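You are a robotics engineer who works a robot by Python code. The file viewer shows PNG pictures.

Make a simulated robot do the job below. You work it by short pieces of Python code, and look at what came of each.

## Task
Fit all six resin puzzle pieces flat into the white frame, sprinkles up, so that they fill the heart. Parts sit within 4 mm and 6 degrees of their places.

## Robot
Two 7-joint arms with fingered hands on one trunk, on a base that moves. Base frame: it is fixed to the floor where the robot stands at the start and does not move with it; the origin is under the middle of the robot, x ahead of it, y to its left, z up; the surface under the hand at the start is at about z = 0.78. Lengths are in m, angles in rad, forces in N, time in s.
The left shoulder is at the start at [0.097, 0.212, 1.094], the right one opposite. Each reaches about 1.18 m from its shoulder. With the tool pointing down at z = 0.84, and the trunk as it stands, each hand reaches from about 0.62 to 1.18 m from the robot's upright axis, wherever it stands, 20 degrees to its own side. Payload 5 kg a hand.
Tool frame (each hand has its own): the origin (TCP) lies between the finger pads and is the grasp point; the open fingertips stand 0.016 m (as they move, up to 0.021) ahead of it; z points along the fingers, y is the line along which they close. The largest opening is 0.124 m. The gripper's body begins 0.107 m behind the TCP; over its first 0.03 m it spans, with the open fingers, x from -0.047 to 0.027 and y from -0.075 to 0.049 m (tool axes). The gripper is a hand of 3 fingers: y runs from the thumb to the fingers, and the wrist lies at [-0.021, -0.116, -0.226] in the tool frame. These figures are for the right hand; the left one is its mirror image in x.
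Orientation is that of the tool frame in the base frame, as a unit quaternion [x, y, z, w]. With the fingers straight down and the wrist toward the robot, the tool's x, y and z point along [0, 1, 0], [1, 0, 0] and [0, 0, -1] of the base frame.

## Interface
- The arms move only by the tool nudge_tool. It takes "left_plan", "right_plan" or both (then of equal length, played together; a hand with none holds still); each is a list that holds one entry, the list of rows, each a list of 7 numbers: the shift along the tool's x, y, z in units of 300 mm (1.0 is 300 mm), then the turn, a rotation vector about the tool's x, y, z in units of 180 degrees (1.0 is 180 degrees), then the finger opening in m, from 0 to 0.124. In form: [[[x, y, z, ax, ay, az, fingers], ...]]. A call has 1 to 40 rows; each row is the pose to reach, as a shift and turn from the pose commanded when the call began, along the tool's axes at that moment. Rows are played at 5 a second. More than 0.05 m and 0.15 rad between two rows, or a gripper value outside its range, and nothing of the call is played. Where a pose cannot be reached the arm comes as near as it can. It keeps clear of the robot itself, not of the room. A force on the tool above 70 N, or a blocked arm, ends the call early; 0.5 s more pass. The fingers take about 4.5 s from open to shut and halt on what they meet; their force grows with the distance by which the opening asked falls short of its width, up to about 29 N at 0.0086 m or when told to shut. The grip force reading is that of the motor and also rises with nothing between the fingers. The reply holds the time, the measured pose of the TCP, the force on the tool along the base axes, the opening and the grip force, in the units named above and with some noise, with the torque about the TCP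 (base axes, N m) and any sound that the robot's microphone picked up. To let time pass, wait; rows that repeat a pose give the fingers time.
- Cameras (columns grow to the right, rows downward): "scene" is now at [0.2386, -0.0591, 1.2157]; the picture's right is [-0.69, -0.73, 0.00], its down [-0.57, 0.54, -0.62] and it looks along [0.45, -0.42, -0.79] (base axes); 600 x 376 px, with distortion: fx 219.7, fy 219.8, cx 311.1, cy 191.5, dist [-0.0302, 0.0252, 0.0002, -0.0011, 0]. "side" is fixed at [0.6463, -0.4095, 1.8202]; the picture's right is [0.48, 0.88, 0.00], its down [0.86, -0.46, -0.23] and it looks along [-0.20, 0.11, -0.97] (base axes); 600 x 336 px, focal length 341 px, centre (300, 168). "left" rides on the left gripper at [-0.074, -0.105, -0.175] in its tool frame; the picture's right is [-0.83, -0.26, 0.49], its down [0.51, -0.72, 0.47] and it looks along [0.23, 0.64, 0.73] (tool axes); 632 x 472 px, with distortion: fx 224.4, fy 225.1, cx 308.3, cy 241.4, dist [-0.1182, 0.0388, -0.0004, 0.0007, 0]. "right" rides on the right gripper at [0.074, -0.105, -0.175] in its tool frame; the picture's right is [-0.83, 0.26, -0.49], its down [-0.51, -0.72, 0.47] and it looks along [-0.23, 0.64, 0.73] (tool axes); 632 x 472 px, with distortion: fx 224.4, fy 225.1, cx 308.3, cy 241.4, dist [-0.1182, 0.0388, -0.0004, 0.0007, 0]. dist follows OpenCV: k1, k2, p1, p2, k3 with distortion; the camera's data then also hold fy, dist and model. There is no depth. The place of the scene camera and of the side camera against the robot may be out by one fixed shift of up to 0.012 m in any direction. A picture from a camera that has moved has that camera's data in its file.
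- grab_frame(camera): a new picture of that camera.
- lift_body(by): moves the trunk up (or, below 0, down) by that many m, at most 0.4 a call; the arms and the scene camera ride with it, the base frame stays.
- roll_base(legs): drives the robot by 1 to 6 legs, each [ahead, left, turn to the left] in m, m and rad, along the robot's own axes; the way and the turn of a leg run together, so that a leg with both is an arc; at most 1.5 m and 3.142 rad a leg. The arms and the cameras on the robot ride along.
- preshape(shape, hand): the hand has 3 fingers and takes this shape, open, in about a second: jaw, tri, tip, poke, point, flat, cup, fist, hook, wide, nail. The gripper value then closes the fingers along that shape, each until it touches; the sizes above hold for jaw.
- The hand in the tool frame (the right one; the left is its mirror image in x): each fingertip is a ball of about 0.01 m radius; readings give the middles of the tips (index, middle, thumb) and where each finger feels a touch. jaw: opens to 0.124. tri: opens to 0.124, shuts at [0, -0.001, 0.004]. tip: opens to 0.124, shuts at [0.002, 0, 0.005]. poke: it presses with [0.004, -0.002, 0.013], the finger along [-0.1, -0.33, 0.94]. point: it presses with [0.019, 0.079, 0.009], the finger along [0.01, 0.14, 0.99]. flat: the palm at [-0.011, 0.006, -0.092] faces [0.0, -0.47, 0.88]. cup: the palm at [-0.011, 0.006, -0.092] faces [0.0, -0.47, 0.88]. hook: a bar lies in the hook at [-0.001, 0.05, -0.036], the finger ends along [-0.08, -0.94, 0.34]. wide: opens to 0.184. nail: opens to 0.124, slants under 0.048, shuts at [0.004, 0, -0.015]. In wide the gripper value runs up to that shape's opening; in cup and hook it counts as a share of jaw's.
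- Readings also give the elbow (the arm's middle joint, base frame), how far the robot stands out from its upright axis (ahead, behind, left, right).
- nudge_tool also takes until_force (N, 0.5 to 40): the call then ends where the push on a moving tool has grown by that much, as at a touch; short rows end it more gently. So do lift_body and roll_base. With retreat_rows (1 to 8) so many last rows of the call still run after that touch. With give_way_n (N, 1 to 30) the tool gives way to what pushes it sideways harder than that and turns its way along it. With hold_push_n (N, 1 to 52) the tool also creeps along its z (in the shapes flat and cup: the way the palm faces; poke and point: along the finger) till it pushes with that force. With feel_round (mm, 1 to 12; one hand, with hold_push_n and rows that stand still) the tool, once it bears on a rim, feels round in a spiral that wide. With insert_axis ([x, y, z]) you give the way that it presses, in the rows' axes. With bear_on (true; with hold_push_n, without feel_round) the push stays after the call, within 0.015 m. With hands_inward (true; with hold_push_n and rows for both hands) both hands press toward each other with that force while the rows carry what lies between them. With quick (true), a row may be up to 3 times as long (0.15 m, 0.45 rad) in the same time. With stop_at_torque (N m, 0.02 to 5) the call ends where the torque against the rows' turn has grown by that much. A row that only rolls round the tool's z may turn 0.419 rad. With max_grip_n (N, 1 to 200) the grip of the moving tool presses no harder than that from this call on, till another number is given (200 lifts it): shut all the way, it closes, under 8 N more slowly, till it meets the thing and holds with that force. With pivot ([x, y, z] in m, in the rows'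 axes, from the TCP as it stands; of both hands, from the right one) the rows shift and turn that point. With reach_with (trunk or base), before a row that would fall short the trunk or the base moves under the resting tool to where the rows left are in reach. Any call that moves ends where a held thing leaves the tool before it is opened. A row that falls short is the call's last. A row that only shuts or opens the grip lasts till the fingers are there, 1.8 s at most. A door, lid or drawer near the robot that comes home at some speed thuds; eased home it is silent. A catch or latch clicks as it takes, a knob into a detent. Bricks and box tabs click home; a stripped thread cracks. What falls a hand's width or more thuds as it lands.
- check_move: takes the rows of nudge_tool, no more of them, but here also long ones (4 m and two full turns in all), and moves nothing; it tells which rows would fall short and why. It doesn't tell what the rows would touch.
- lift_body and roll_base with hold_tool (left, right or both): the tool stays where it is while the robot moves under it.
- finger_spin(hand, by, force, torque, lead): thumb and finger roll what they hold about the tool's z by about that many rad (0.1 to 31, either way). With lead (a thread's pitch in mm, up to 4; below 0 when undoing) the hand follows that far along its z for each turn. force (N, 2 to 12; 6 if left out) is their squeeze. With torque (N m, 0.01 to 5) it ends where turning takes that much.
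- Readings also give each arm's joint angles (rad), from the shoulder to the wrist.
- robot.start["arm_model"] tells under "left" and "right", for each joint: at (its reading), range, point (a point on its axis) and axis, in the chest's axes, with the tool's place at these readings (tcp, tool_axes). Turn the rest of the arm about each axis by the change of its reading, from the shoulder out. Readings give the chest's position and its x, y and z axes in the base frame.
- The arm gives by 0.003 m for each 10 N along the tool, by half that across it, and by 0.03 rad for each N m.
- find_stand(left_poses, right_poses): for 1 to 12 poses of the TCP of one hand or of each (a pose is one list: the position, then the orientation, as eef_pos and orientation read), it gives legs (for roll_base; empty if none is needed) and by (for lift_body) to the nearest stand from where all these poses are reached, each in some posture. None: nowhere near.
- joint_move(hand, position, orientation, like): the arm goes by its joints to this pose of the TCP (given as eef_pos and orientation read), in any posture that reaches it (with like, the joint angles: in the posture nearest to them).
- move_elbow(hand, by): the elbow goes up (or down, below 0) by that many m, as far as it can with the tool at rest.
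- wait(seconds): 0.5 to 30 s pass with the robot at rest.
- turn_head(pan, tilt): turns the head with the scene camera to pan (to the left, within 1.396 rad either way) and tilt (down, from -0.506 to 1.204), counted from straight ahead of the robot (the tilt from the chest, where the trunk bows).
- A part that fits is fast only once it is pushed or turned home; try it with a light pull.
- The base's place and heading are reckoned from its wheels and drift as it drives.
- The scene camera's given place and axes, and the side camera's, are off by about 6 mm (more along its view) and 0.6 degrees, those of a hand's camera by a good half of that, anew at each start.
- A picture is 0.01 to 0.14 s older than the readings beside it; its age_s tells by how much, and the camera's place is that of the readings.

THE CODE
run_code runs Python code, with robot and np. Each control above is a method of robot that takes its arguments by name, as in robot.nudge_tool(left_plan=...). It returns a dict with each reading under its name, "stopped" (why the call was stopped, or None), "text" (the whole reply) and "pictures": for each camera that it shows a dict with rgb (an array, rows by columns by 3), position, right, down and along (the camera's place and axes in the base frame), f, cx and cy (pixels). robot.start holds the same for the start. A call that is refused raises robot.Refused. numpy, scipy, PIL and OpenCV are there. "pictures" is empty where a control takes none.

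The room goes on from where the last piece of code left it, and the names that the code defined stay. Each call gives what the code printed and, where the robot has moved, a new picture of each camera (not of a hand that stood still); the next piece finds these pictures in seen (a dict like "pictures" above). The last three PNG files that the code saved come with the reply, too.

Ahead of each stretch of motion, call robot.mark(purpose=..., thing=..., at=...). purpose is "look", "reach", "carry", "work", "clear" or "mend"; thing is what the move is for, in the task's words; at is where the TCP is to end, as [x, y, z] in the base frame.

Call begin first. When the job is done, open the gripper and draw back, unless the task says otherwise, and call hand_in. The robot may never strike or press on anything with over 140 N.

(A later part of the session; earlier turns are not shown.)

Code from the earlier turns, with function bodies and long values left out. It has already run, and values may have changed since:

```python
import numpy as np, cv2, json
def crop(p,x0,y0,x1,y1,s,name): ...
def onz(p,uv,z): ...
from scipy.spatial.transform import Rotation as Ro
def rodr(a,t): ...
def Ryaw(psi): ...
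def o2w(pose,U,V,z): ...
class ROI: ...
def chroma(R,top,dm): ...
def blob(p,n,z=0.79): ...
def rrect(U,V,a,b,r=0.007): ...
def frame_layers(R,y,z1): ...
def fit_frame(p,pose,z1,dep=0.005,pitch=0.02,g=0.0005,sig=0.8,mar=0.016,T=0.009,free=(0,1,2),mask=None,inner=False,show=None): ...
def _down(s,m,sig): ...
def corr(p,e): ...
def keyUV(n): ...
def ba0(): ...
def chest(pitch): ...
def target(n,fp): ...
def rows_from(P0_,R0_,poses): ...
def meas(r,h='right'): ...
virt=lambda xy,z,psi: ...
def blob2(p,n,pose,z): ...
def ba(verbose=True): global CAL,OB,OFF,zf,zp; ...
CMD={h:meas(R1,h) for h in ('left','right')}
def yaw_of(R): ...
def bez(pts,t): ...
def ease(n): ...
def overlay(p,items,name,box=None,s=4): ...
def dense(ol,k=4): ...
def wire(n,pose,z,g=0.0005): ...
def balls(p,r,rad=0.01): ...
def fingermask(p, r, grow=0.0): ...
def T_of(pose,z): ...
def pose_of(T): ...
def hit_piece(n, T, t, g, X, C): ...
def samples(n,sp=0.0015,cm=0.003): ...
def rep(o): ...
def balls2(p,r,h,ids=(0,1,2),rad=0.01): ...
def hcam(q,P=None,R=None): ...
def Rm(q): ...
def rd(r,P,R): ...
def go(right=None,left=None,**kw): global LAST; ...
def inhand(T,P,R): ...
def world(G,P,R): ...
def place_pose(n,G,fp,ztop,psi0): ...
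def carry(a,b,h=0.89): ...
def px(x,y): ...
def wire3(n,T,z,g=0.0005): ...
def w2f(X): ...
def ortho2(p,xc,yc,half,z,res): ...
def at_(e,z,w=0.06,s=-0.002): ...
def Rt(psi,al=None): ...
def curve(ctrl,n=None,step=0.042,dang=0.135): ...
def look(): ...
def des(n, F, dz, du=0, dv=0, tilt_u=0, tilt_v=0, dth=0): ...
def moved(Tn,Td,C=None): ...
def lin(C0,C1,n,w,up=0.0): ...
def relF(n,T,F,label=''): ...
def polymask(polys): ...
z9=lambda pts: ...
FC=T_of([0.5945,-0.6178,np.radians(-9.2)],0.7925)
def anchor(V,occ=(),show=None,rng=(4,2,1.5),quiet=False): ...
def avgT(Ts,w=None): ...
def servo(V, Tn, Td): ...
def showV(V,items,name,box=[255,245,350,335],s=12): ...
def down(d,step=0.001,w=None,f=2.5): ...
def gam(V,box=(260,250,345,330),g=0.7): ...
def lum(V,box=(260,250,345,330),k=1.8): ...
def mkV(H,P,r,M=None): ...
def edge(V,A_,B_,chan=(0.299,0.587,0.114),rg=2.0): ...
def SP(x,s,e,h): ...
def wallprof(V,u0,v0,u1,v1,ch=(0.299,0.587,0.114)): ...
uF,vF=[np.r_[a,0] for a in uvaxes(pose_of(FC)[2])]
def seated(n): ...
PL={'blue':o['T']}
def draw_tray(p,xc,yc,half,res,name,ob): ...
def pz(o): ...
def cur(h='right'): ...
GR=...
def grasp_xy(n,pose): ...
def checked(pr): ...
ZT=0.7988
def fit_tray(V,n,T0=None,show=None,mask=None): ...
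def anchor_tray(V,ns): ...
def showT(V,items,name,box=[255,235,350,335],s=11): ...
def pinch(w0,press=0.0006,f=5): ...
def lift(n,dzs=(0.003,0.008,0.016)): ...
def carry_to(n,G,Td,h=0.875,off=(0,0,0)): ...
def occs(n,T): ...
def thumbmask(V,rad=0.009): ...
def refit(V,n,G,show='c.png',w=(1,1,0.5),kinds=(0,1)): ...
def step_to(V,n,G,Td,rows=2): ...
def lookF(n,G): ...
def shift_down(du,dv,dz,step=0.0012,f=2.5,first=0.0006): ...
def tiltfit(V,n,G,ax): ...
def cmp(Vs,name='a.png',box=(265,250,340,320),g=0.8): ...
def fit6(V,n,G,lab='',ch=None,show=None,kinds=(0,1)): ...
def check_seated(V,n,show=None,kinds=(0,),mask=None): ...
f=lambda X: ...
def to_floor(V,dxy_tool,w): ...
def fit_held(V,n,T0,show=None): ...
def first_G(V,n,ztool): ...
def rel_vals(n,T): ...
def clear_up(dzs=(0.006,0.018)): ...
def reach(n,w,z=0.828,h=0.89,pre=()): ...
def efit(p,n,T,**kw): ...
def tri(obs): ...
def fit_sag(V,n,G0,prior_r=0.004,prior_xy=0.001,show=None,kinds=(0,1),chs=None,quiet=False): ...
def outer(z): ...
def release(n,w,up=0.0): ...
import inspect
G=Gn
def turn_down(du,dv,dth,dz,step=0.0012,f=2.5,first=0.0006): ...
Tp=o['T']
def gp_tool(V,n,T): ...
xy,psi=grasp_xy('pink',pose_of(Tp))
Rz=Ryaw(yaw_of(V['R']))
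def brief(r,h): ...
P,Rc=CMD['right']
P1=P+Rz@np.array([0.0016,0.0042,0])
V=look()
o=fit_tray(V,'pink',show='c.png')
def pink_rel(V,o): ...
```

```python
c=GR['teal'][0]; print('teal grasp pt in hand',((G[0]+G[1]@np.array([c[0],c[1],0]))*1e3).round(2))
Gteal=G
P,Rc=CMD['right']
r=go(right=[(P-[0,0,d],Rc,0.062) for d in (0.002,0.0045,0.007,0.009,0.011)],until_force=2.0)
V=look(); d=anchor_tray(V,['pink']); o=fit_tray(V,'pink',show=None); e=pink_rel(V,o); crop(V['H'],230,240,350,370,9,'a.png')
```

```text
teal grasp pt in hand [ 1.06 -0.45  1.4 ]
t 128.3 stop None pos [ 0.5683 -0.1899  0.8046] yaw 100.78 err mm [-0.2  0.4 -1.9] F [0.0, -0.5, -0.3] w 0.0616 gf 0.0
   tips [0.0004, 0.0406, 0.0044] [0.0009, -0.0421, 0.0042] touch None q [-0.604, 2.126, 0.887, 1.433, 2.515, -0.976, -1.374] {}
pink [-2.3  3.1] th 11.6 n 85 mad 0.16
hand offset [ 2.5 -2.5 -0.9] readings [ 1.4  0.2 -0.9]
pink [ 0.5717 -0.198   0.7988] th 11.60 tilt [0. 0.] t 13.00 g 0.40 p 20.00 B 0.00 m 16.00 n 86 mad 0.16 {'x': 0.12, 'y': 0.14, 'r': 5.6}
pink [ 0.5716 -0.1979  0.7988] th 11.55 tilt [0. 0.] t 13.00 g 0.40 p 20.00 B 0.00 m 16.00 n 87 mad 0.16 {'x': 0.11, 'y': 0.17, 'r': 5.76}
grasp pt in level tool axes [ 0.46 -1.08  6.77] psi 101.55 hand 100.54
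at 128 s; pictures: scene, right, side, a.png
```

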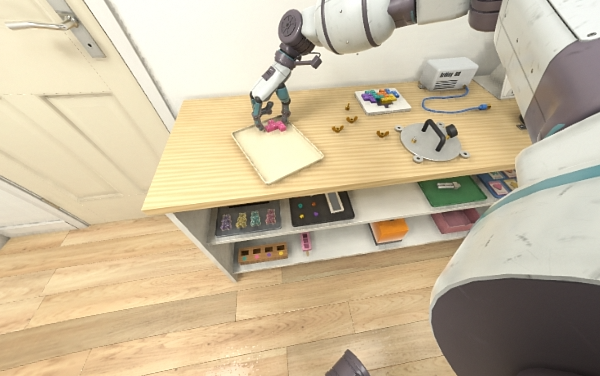

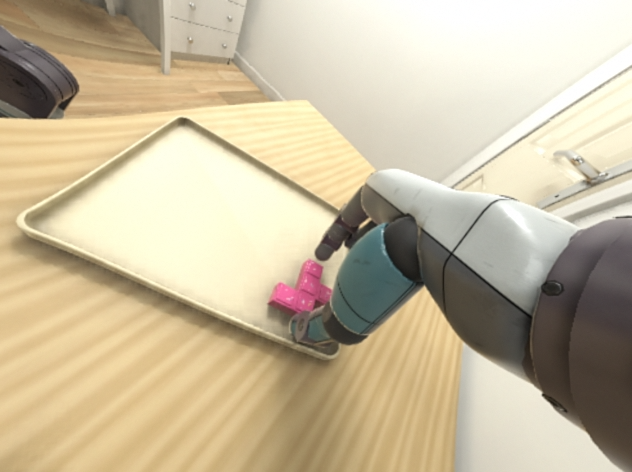

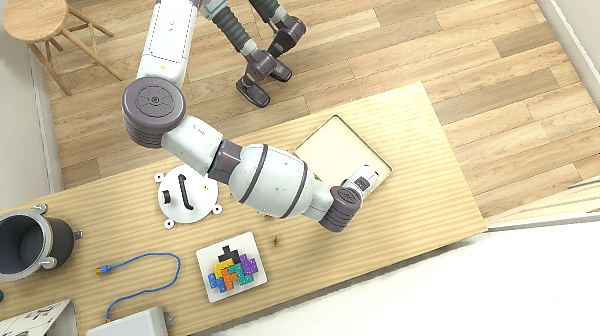

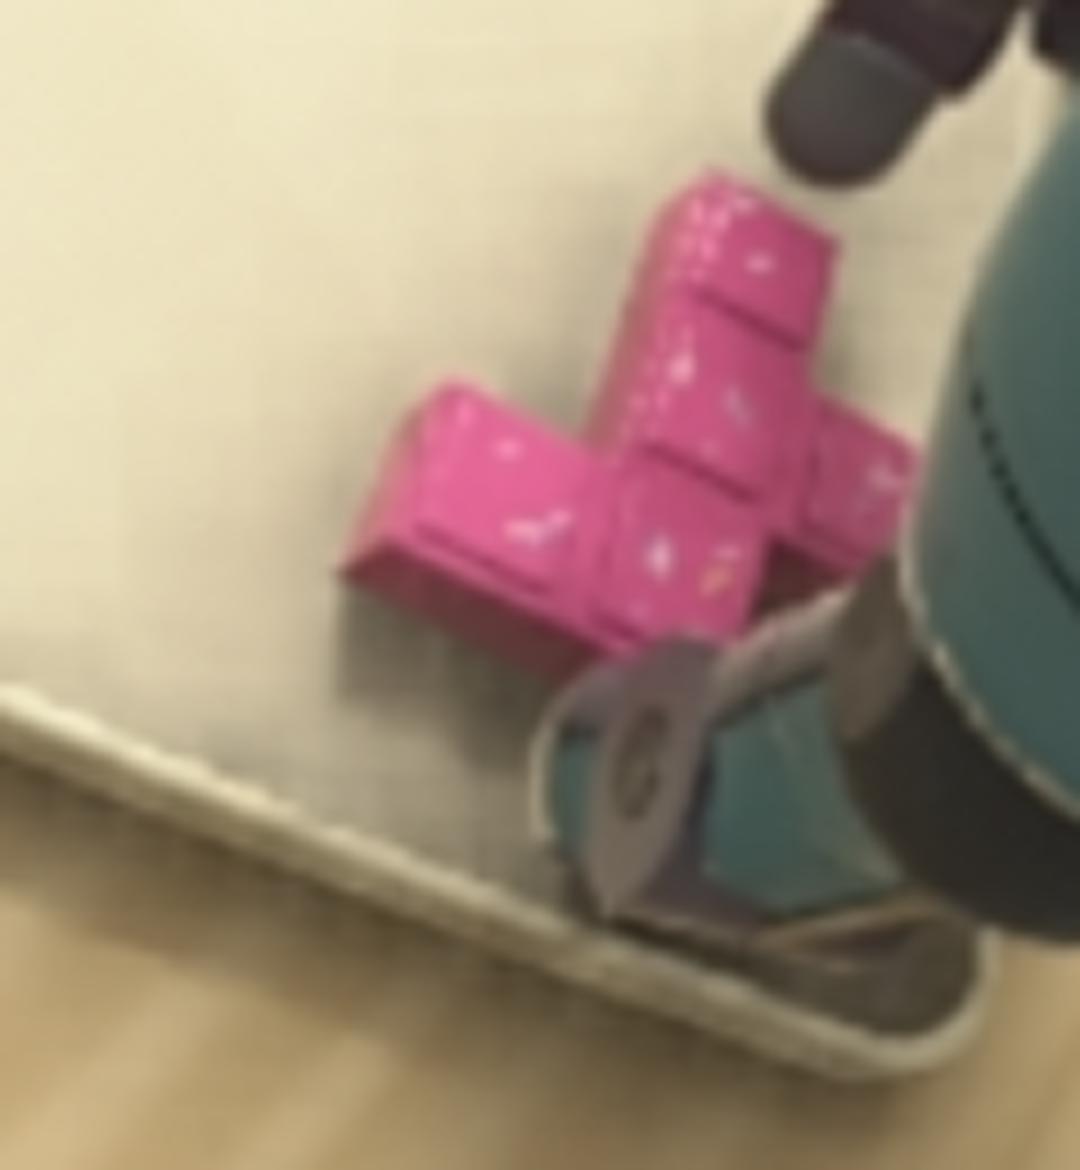

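```python
r=to_floor(V,(0.0012,0.0006),0.062)
V=look(); d=anchor_tray(V,['pink']); o=fit_tray(V,'pink',show=None); e=pink_rel(V,o); crop(V['H'],230,240,350,370,9,'a.png')
```

```text
t 130.9 stop stopped in row 10 (right hand): the force on the tool changed by as much as was asked; the commanded pose now lies on the row's line, as far along as the tool got pos [ 0.5651 -0.1907  0.802 ] yaw 100.78 err mm [-2.1 -0.7  0. ] F [-0.4, -0.8, 0.8] w 0.0616 gf 0.1
   tips [0.0004, 0.0406, 0.0044] [0.0009, -0.0421, 0.0042] touch [None, None, [0.0049, -0.045, 0.0154]] q [-0.611, 2.126, 0.885, 1.438, 2.513, -0.967, -1.375] {}
pink [-2.4  5. ] th 11.1 n 91 mad 0.10
hand offset [ 2.7 -4.4 -0.8] readings [-0.5 -0.6 -0.8]
pink [ 0.5717 -0.198   0.7988] th 11.22 tilt [0. 0.] t 13.00 g 0.40 p 20.00 B 0.00 m 16.00 n 91 mad 0.12 {'x': 0.1, 'y': 0.13, 'r': 5.19}
pink [ 0.5716 -0.1978  0.7988] th 11.32 tilt [0. 0.] t 13.00 g 0.40 p 20.00 B 0.00 m 16.00 n 78 mad 0.11 {'x': 0.09, 'y': 0.15, 'r': 4.76}
grasp pt in level tool axes [-1.02  0.34  2.39] psi 101.32 hand 100.63
at 131 s; pictures: scene, right, side, a.png
```

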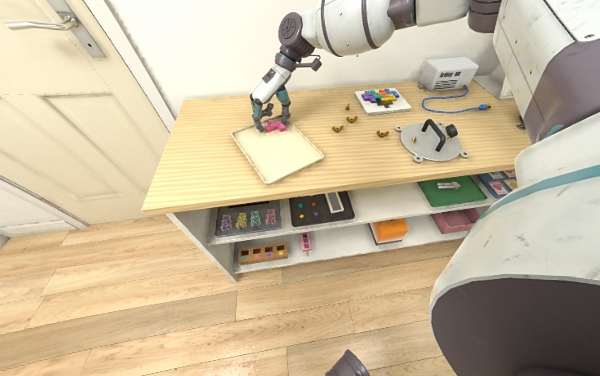

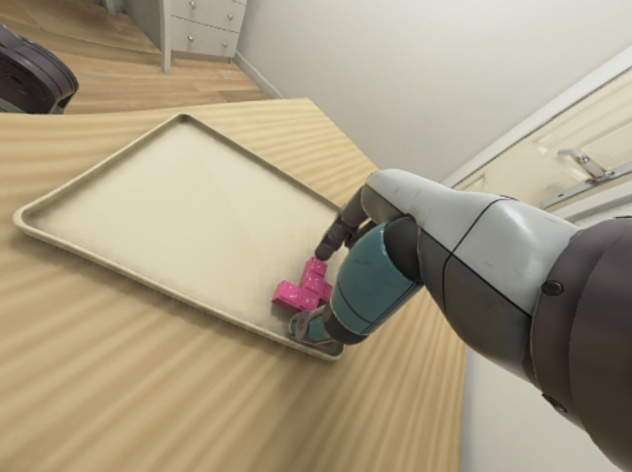

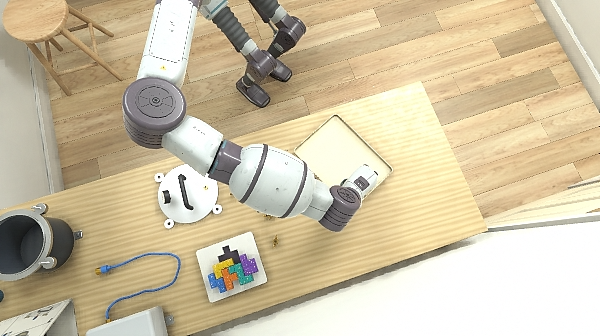

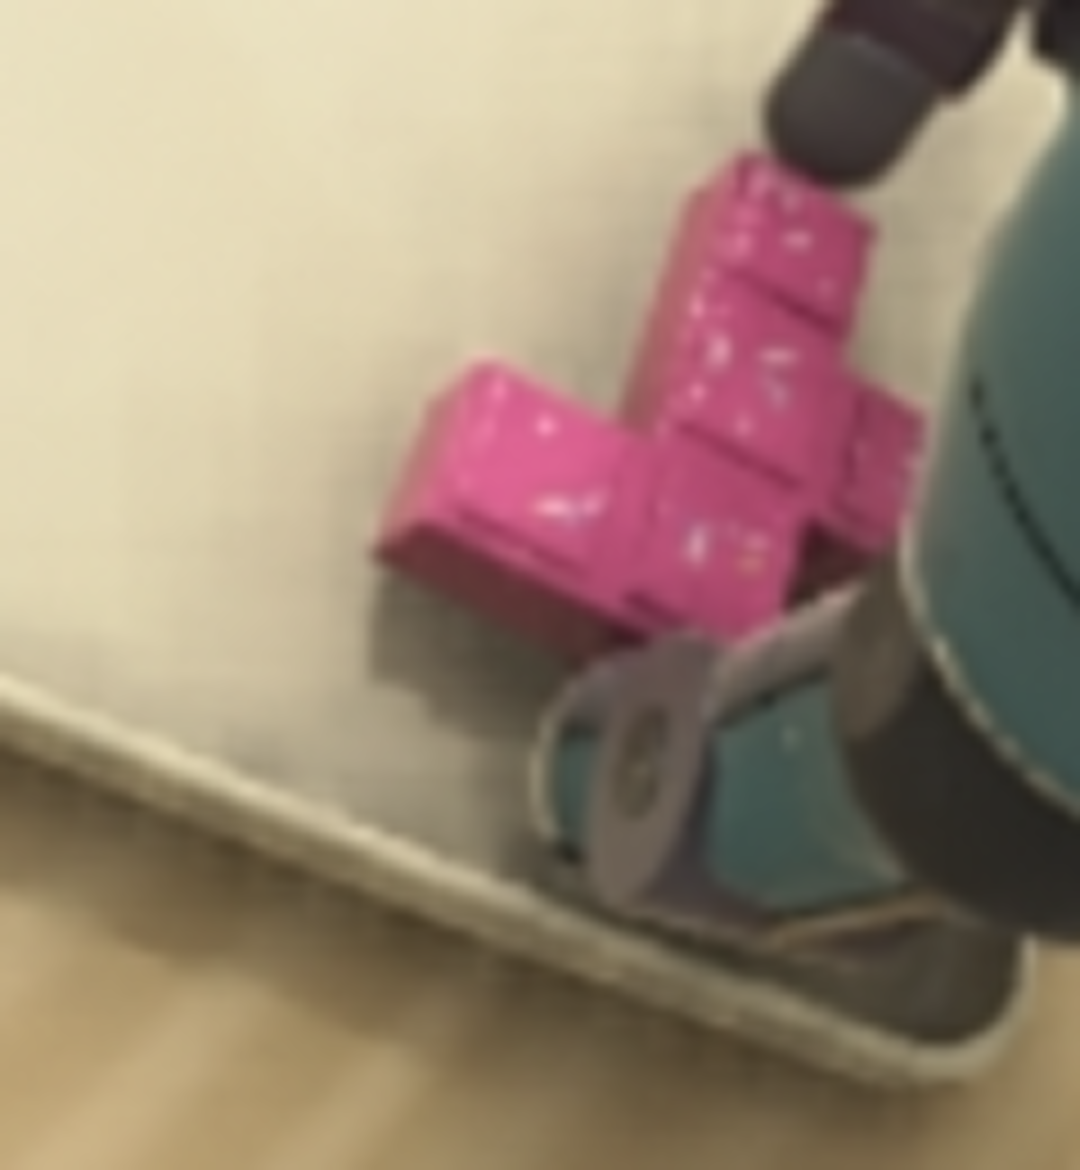

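```python
ok=pinch(0.062); print(ok)
Va=look(); d=anchor_tray(Va,['pink']); o=fit_tray(Va,'pink',show=None,mask=thumbmask(Va)); e=pink_rel(Va,o); crop(Va['H'],230,240,350,370,9,'a.png')
```

```text
t 132.3 stop None pos [ 0.565  -0.1908  0.8019] yaw 100.67 err mm [-2.2 -0.8  0.5] F [-0.9, -0.2, 2.8] w 0.0555 gf 5.0
   tips [-0.0004, 0.0354, 0.0046] [-0.0004, -0.0398, 0.0041] touch [[0.0005, 0.0283, 0.0037], None, [0.0024, -0.0357, 0.0085]] q [-0.609, 2.126, 0.885, 1.438, 2.512, -0.967, -1.374] {}
True
pink [-2.6  4.9] th 11.4 n 86 mad 0.09
hand offset [ 2.7 -4.7 -0.3] readings [-0.6 -0.7 -0.3]
pink [ 0.5716 -0.198   0.7988] th 11.55 tilt [0. 0.] t 13.00 g 0.40 p 20.00 B 0.00 m 16.00 n 115 mad 0.11 {'x': 0.1, 'y': 0.12, 'r': 4.59}
pink [ 0.5715 -0.1979  0.7988] th 11.48 tilt [0. 0.] t 13.00 g 0.40 p 20.00 B 0.00 m 16.00 n 97 mad 0.10 {'x': 0.08, 'y': 0.11, 'r': 3.99}
grasp pt in level tool axes [-0.97  0.56  2.28] psi 101.48 hand 100.63
at 132 s; pictures: scene, right, side, a.png
```

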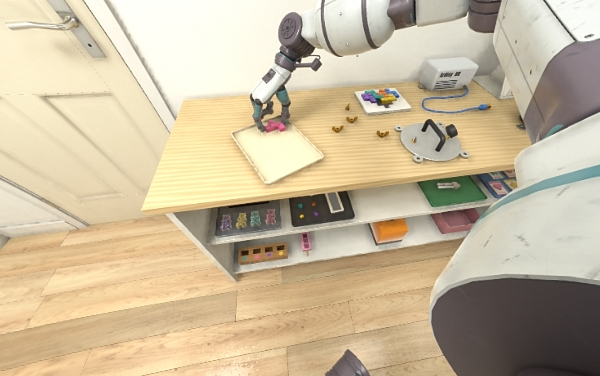

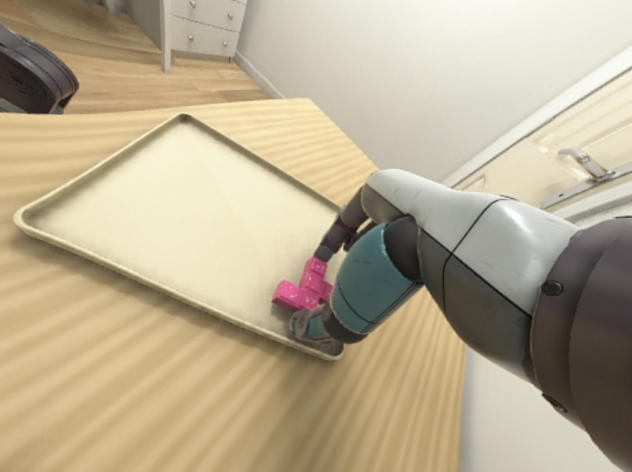

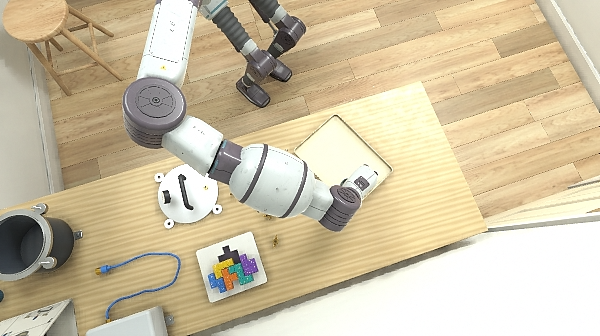

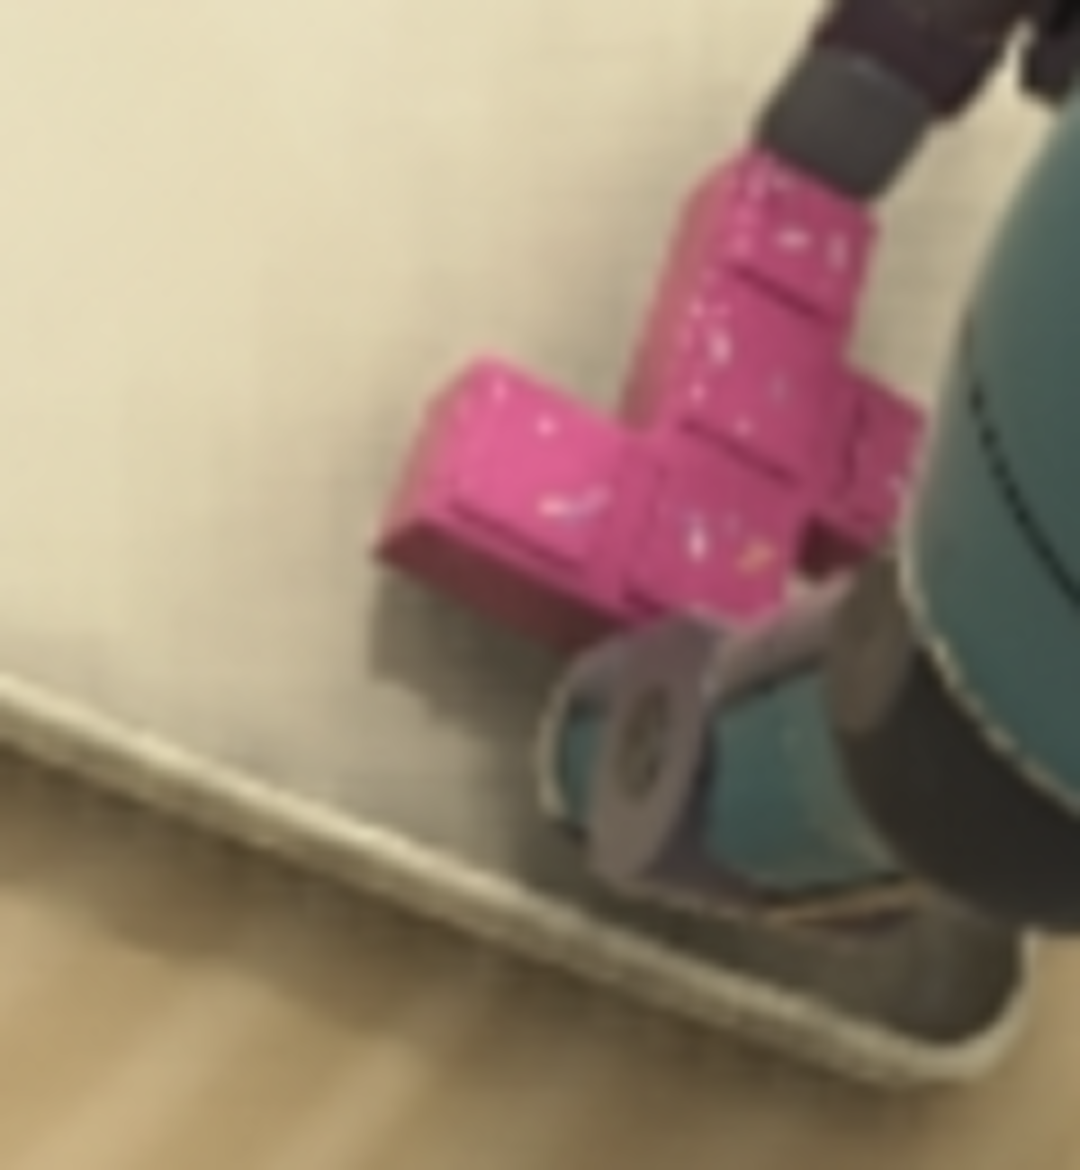

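```python
P,Rc=CMD['right']; robot.mark(purpose="carry",thing="pink puzzle piece",at=[*grasp_xy('pink',target('pink',pose_of(FC)))[0].tolist(),0.807])
yy=np.r_[Rc[:2,1],0]
r=go(right=[(P+[0,0,dz]+yy*dy,Rc,0.0) for dz,dy in ((0.003,0.0),(0.009,0.0005),(0.018,0.001))])
Vb=look(); G=first_G(Vb,'pink',0.0014); Gs=fit_sag(Vb,'pink',G,show='c.png')
KB=(262,245,342,325); cmp([Va,Vb],box=KB)
```

```text
t 133.4 stop None pos [ 0.5647 -0.1899  0.8184] yaw 100.67 err mm [-2.3 -0.9 -1. ] F [0.3, 1.2, -0.2] w 0.0553 gf 5.3
   tips [-0.0004, 0.0354, 0.0046] [-0.0001, -0.04, 0.0039] touch [[0.0001, 0.0288, 0.005], None, [0.0004, -0.0313, 0.0036]] q [-0.585, 2.121, 0.887, 1.445, 2.508, -0.984, -1.354] {}
pink in hand [-0.81 -3.83  1.32] yaw rel -89.21 n 107 mad 0.19
pink in hand [-0.79 -3.66  1.32] yaw rel -89.19 n 95 mad 0.13
sag fit: d mm [0.24 0.4 ] pivot -2.87 yaw -0.16 n 111 mad 0.14
sag fit: d mm [0.2  0.35] pivot -1.95 yaw -0.24 n 99 mad 0.11
at 133 s; pictures: scene, right, side, c.png, a.png
```

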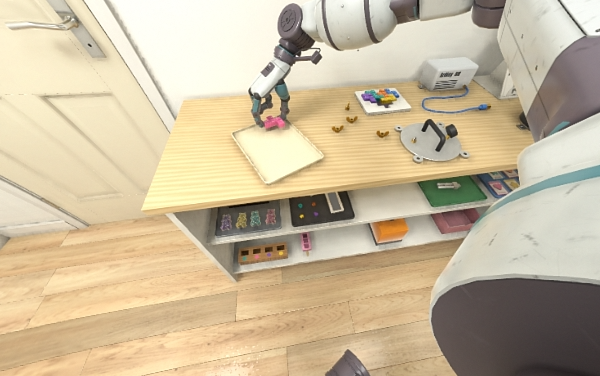

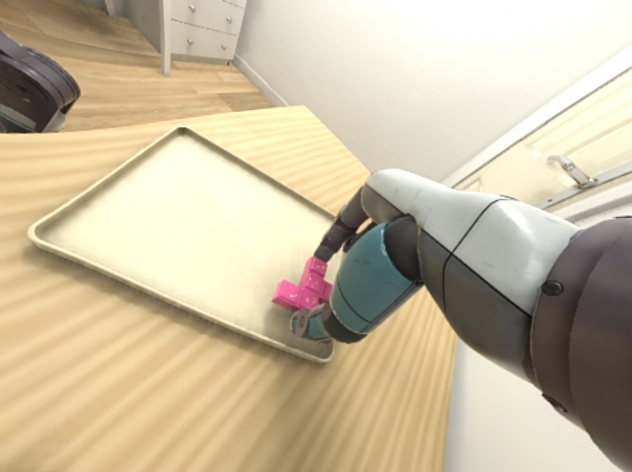

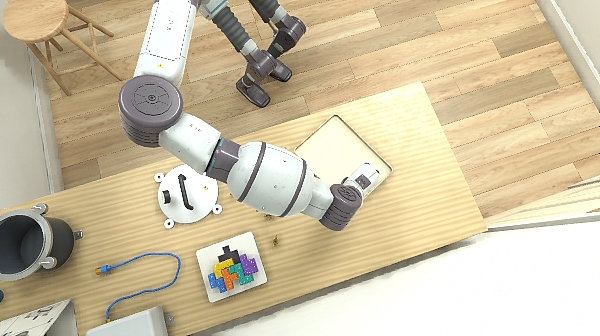

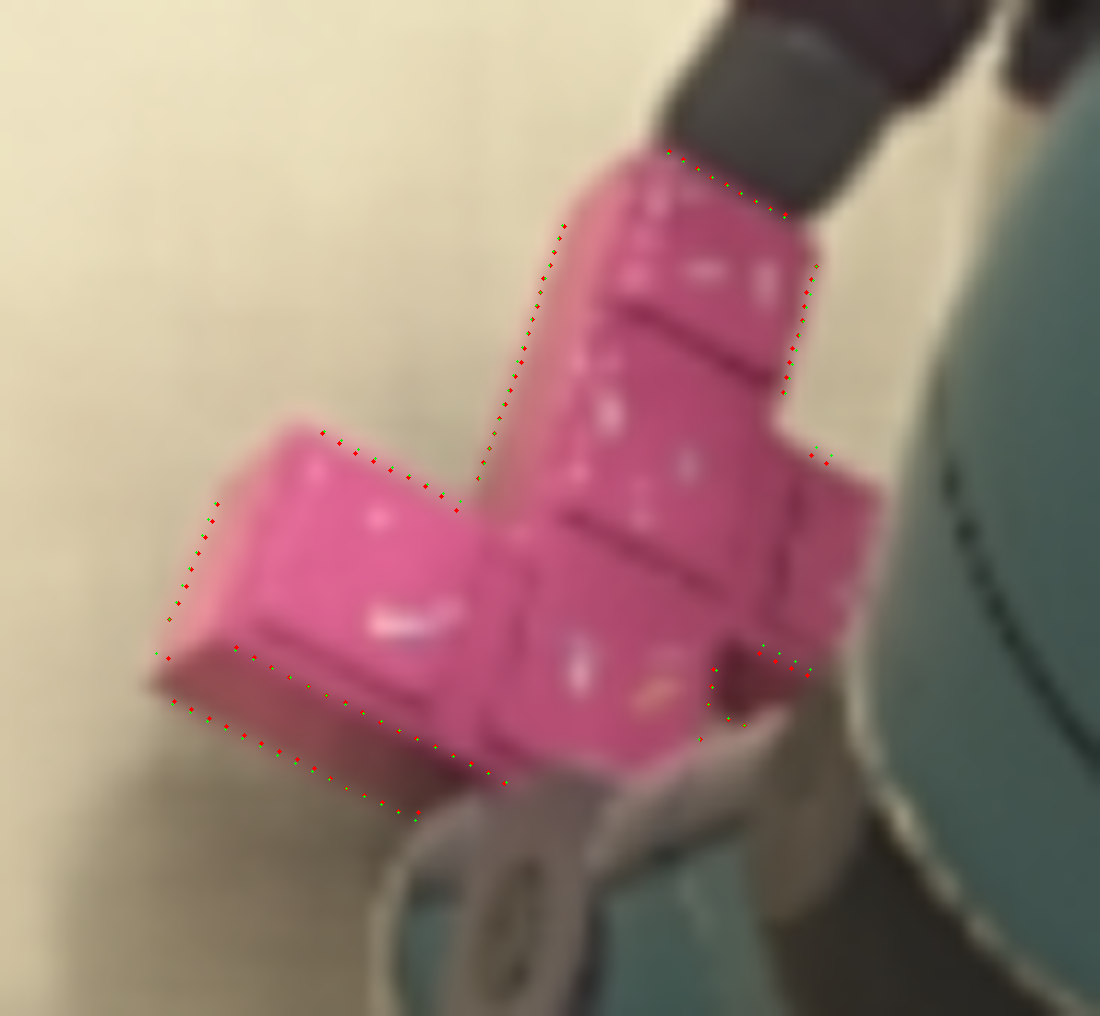

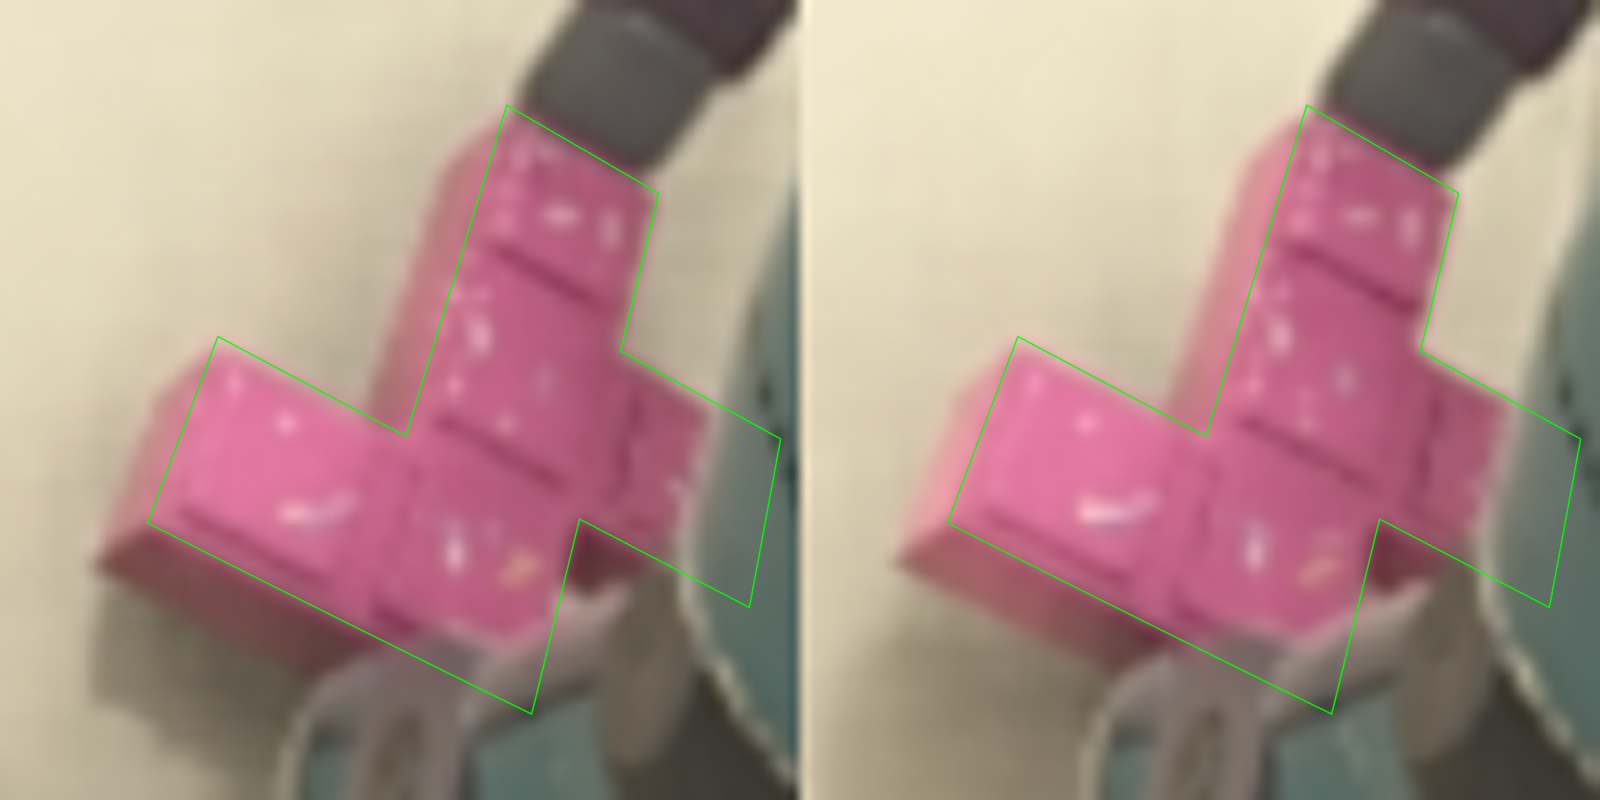

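```python
Td=des('pink',FC,0.018)
R=Td[1]@G[1].T; P=Td[0]-R@G[0]-np.array((0.0045,0.002,0)); a=cur(); psi=yaw_of(R)
b=np.r_[P,psi,0.0,np.degrees(np.arcsin(-R[2,1]))]; a1=a.copy(); a1[2]=0.875; b1=b.copy(); b1[2]=0.875
print(a,b)
pr=curve([a,a1,b1,b],step=0.038,dang=0.13); print(len(pr))
c=robot.check_move(right_plan=[rows_from(*CMD['right'],pr)]); print(c['text'])
print([ (p[0].round(3).tolist(),round(yaw_of(p[1]))) for p in pr])
```

```text
[  0.56704799  -0.1889853    0.8194     100.4          0.
  -1.        ] [  0.56116451  -0.61485471   0.8249     -99.99830203   0.
  -1.20860129]
30
right hand would fall short: row 27, 28, 29, 30 (row 27: joint 6, 7 at its end (1 is at the shoulder); short by 0.005 m and 1.588 rad; another posture of the arm reaches the last pose; with reach_with the robot looks for a place from which the rows are in reach)
right fingertips at the last pose, as now bent (base frame): [[0.554, -0.651, 0.819], [0.548, -0.608, 0.891], [0.567, -0.577, 0.818]]
[([0.567, -0.193, 0.829], 98), ([0.567, -0.203, 0.836], 94), ([0.567, -0.219, 0.842], 86), ([0.566, -0.234, 0.846], 79), ([0.566, -0.249, 0.85], 72), ([0.566, -0.264, 0.852], 65), ([0.566, -0.28, 0.854], 58), ([0.566, -0.295, 0.856], 51), ([0.565, -0.31, 0.858], 43), ([0.565, -0.325, 0.859], 36), ([0.565, -0.341, 0.86], 29), ([0.565, -0.356, 0.861], 22), ([0.565, -0.371, 0.861], 15), ([0.564, -0.387, 0.862], 7), ([0.564, -0.402, 0.862], 0), ([0.564, -0.417, 0.862], -7), ([0.564, -0.432, 0.862], -14), ([0.563, -0.448, 0.861], -21), ([0.563, -0.463, 0.861], -29), ([0.563, -0.478, 0.86], -36), ([0.563, -0.493, 0.859], -43), ([0.563, -0.509, 0.858], -50), ([0.562, -0.524, 0.856], -57), ([0.562, -0.539, 0.854], -64), ([0.562, -0.555, 0.852], -72), ([0.562, -0.57, 0.849], -79), ([0.562, -0.585, 0.845],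 -86), ([0.561, -0.6, 0.84], -93), ([0.561, -0.611, 0.833], -98), ([0.561, -0.615, 0.825], -100)]
at 133 s; pictures: scene, side
```

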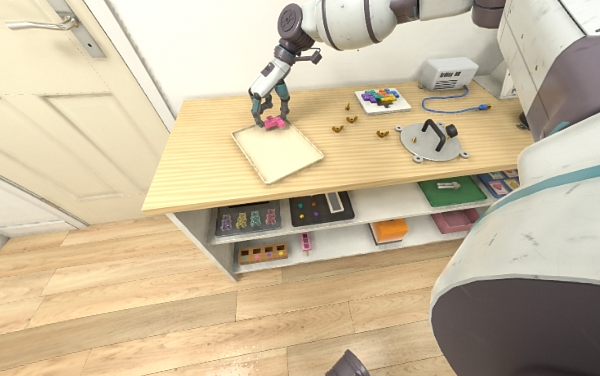

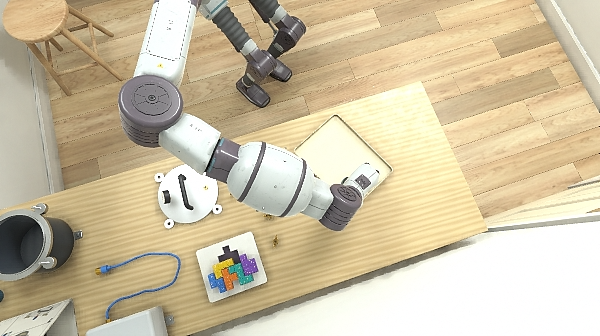

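```python
def rows_from(P0_,R0_,poses):
    out=[]; prev=np.zeros(3)
    for P,R,w in poses:
        v=Ro.from_matrix(R0_.T@R).as_rotvec(); n=np.linalg.norm(v)
        if n>1e-6:
            v2=v/n*(n-2*np.pi)
            if np.linalg.norm(v2-prev)<np.linalg.norm(v-prev): v=v2
        prev=v; out.append([*(R0_.T@(np.array(P)-P0_)/0.3).tolist(),*(v/np.pi).tolist(),float(w)])
    return out
rows=rows_from(*CMD['right'],pr); print(np.round(rows[-6:],3))
c=robot.check_move(right_plan=[rows]); print(c['text'])
```

```text
[[ 0.237 -1.193 -0.129 -0.    -0.018  0.956  0.   ]
 [ 0.246 -1.244 -0.121 -0.    -0.019  0.995  0.   ]
 [ 0.256 -1.294 -0.109  0.    -0.02   1.035  0.   ]
 [ 0.266 -1.344 -0.091  0.    -0.021  1.075  0.   ]
 [ 0.273 -1.378 -0.07   0.    -0.021  1.102  0.   ]
 [ 0.276 -1.392 -0.043  0.    -0.021  1.113  0.   ]]
every row is in reach
right fingertips at the last pose, as now bent (base frame): [[0.554, -0.651, 0.819], [0.548, -0.608, 0.891], [0.567, -0.577, 0.818]]
at 133 s; pictures: scene, side
```

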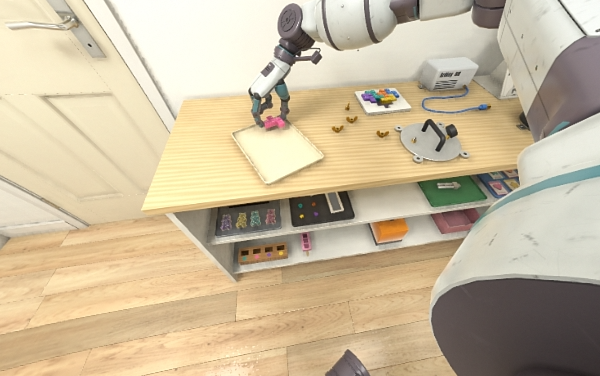

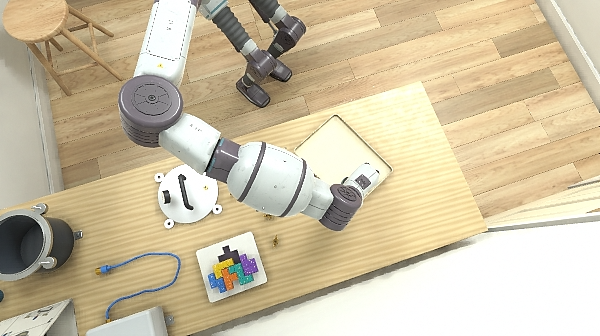

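```python
n=len(pr); pr2=[]
for i,(P_,R_,w_) in enumerate(pr):
    s=np.clip((i-15)/(n-1-15),0,1); pr2.append((P_,rodr(uF,np.radians(2.5*s))@R_,w_))
r=go(right=checked(pr2))
Vh=look(); anchor(Vh,occs('pink',world(G,Vh['P']+[0.002,0.002,0],Vh['R'])),rng=(8,5,2),show='b.png'); relF('pink',world(G,Vh['P'],Vh['R']),FC,'now')
showV(Vh,[(k,seated(k)) for k in list(PL)]+[('pink',world(G,Vh['P'],Vh['R']))],'a.png',box=[190,220,350,360],s=7)
```

```text
t 139.8 stop None pos [ 0.5602 -0.6152  0.8234] yaw -100.01 err mm [-1.  -0.3 -1.5] F [-0.2, 1.0, -0.1] w 0.0553 gf 4.0
   tips [-0.0004, 0.0354, 0.0046] [-0.0001, -0.04, 0.0039] touch [[0.0005, 0.029, 0.0051], None, [0.0001, -0.0309, 0.0041]] q [-0.065, 1.923, 0.276, 1.552, 1.342, -1.58, 2.358] {}
frame [ 0.5906 -0.6206  0.7942] th -9.11 tilt [-0.2  0.1] t 6.00 g 0.00 p 20.00 B 0.00 m 16.00 n 164 mad 0.01 {'x': 0.17, 'y': 1.45, 'r': 2.26, 'z': 0.57, 'a': 10.39, 'b': 5.51}
now pink du -0.68 dv -0.12 dz(rim) 16.41 dth -0.09 tilt_u 0.2 tilt_v 1.9
at 140 s; pictures: scene, right, side, b.png, a.png
```

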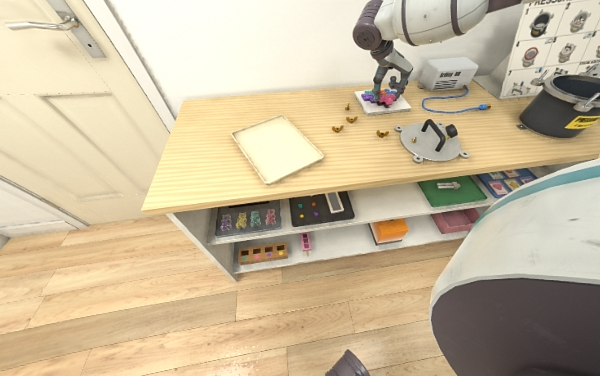

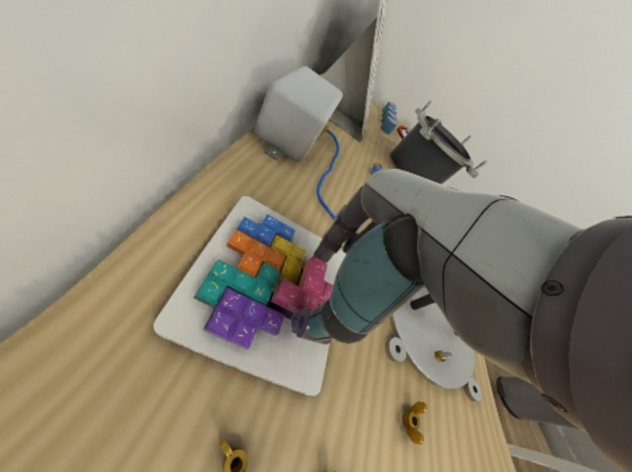

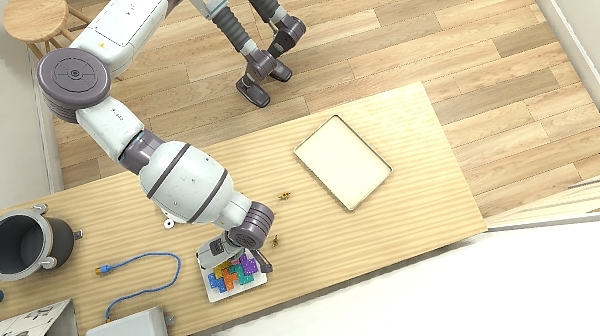

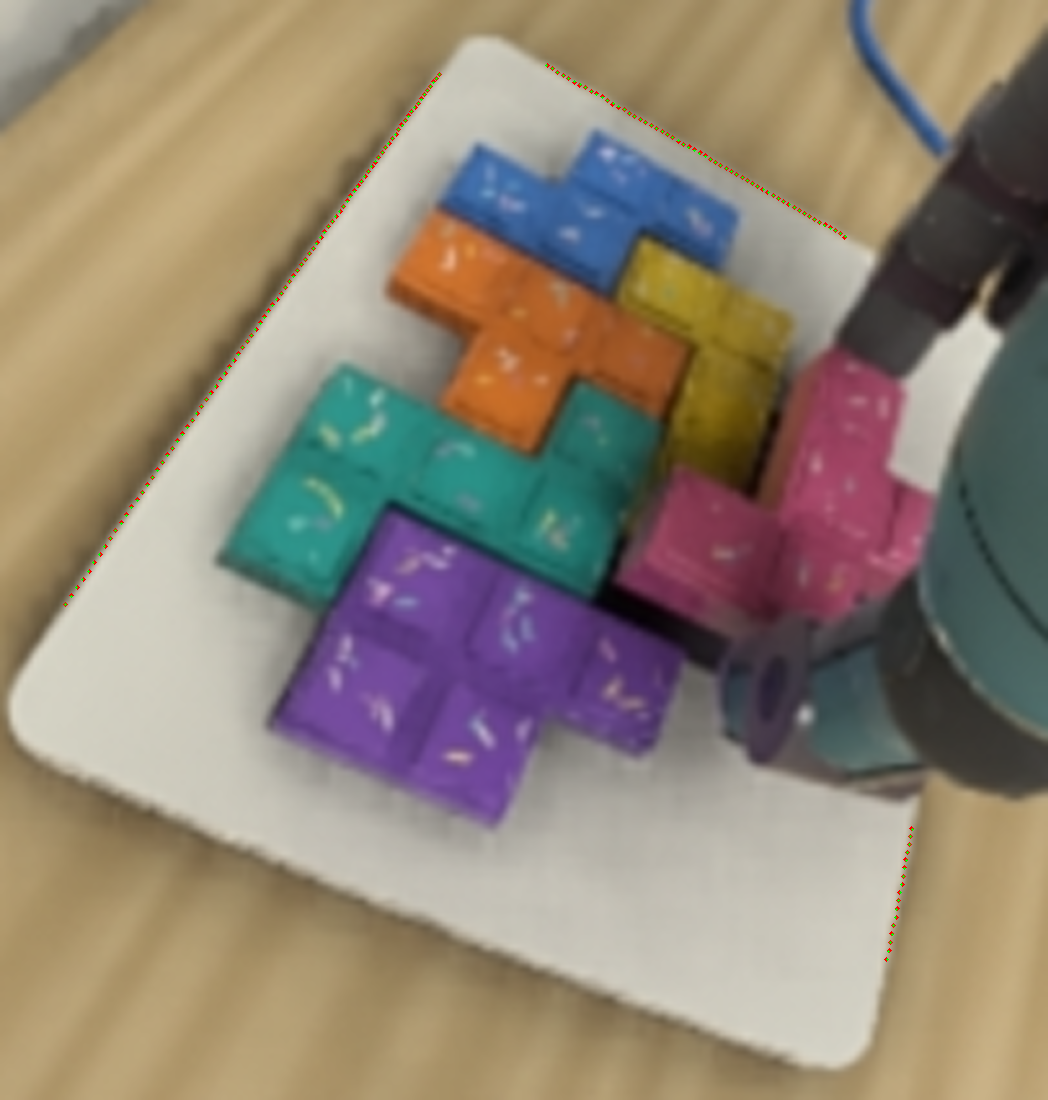

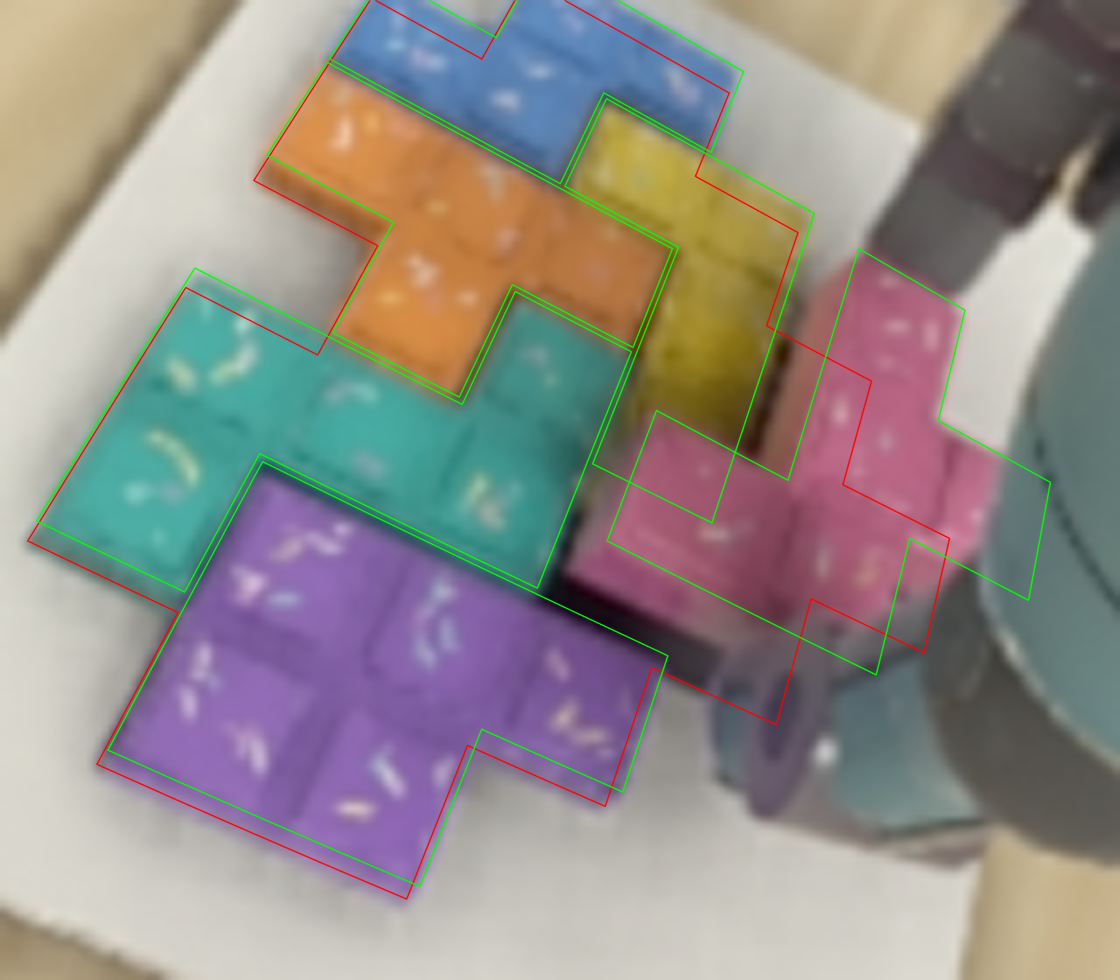

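```python
crop(Vh['H'],145,300,335,405,7,'a.png')
```

```text
at 140 s; pictures: a.png
```

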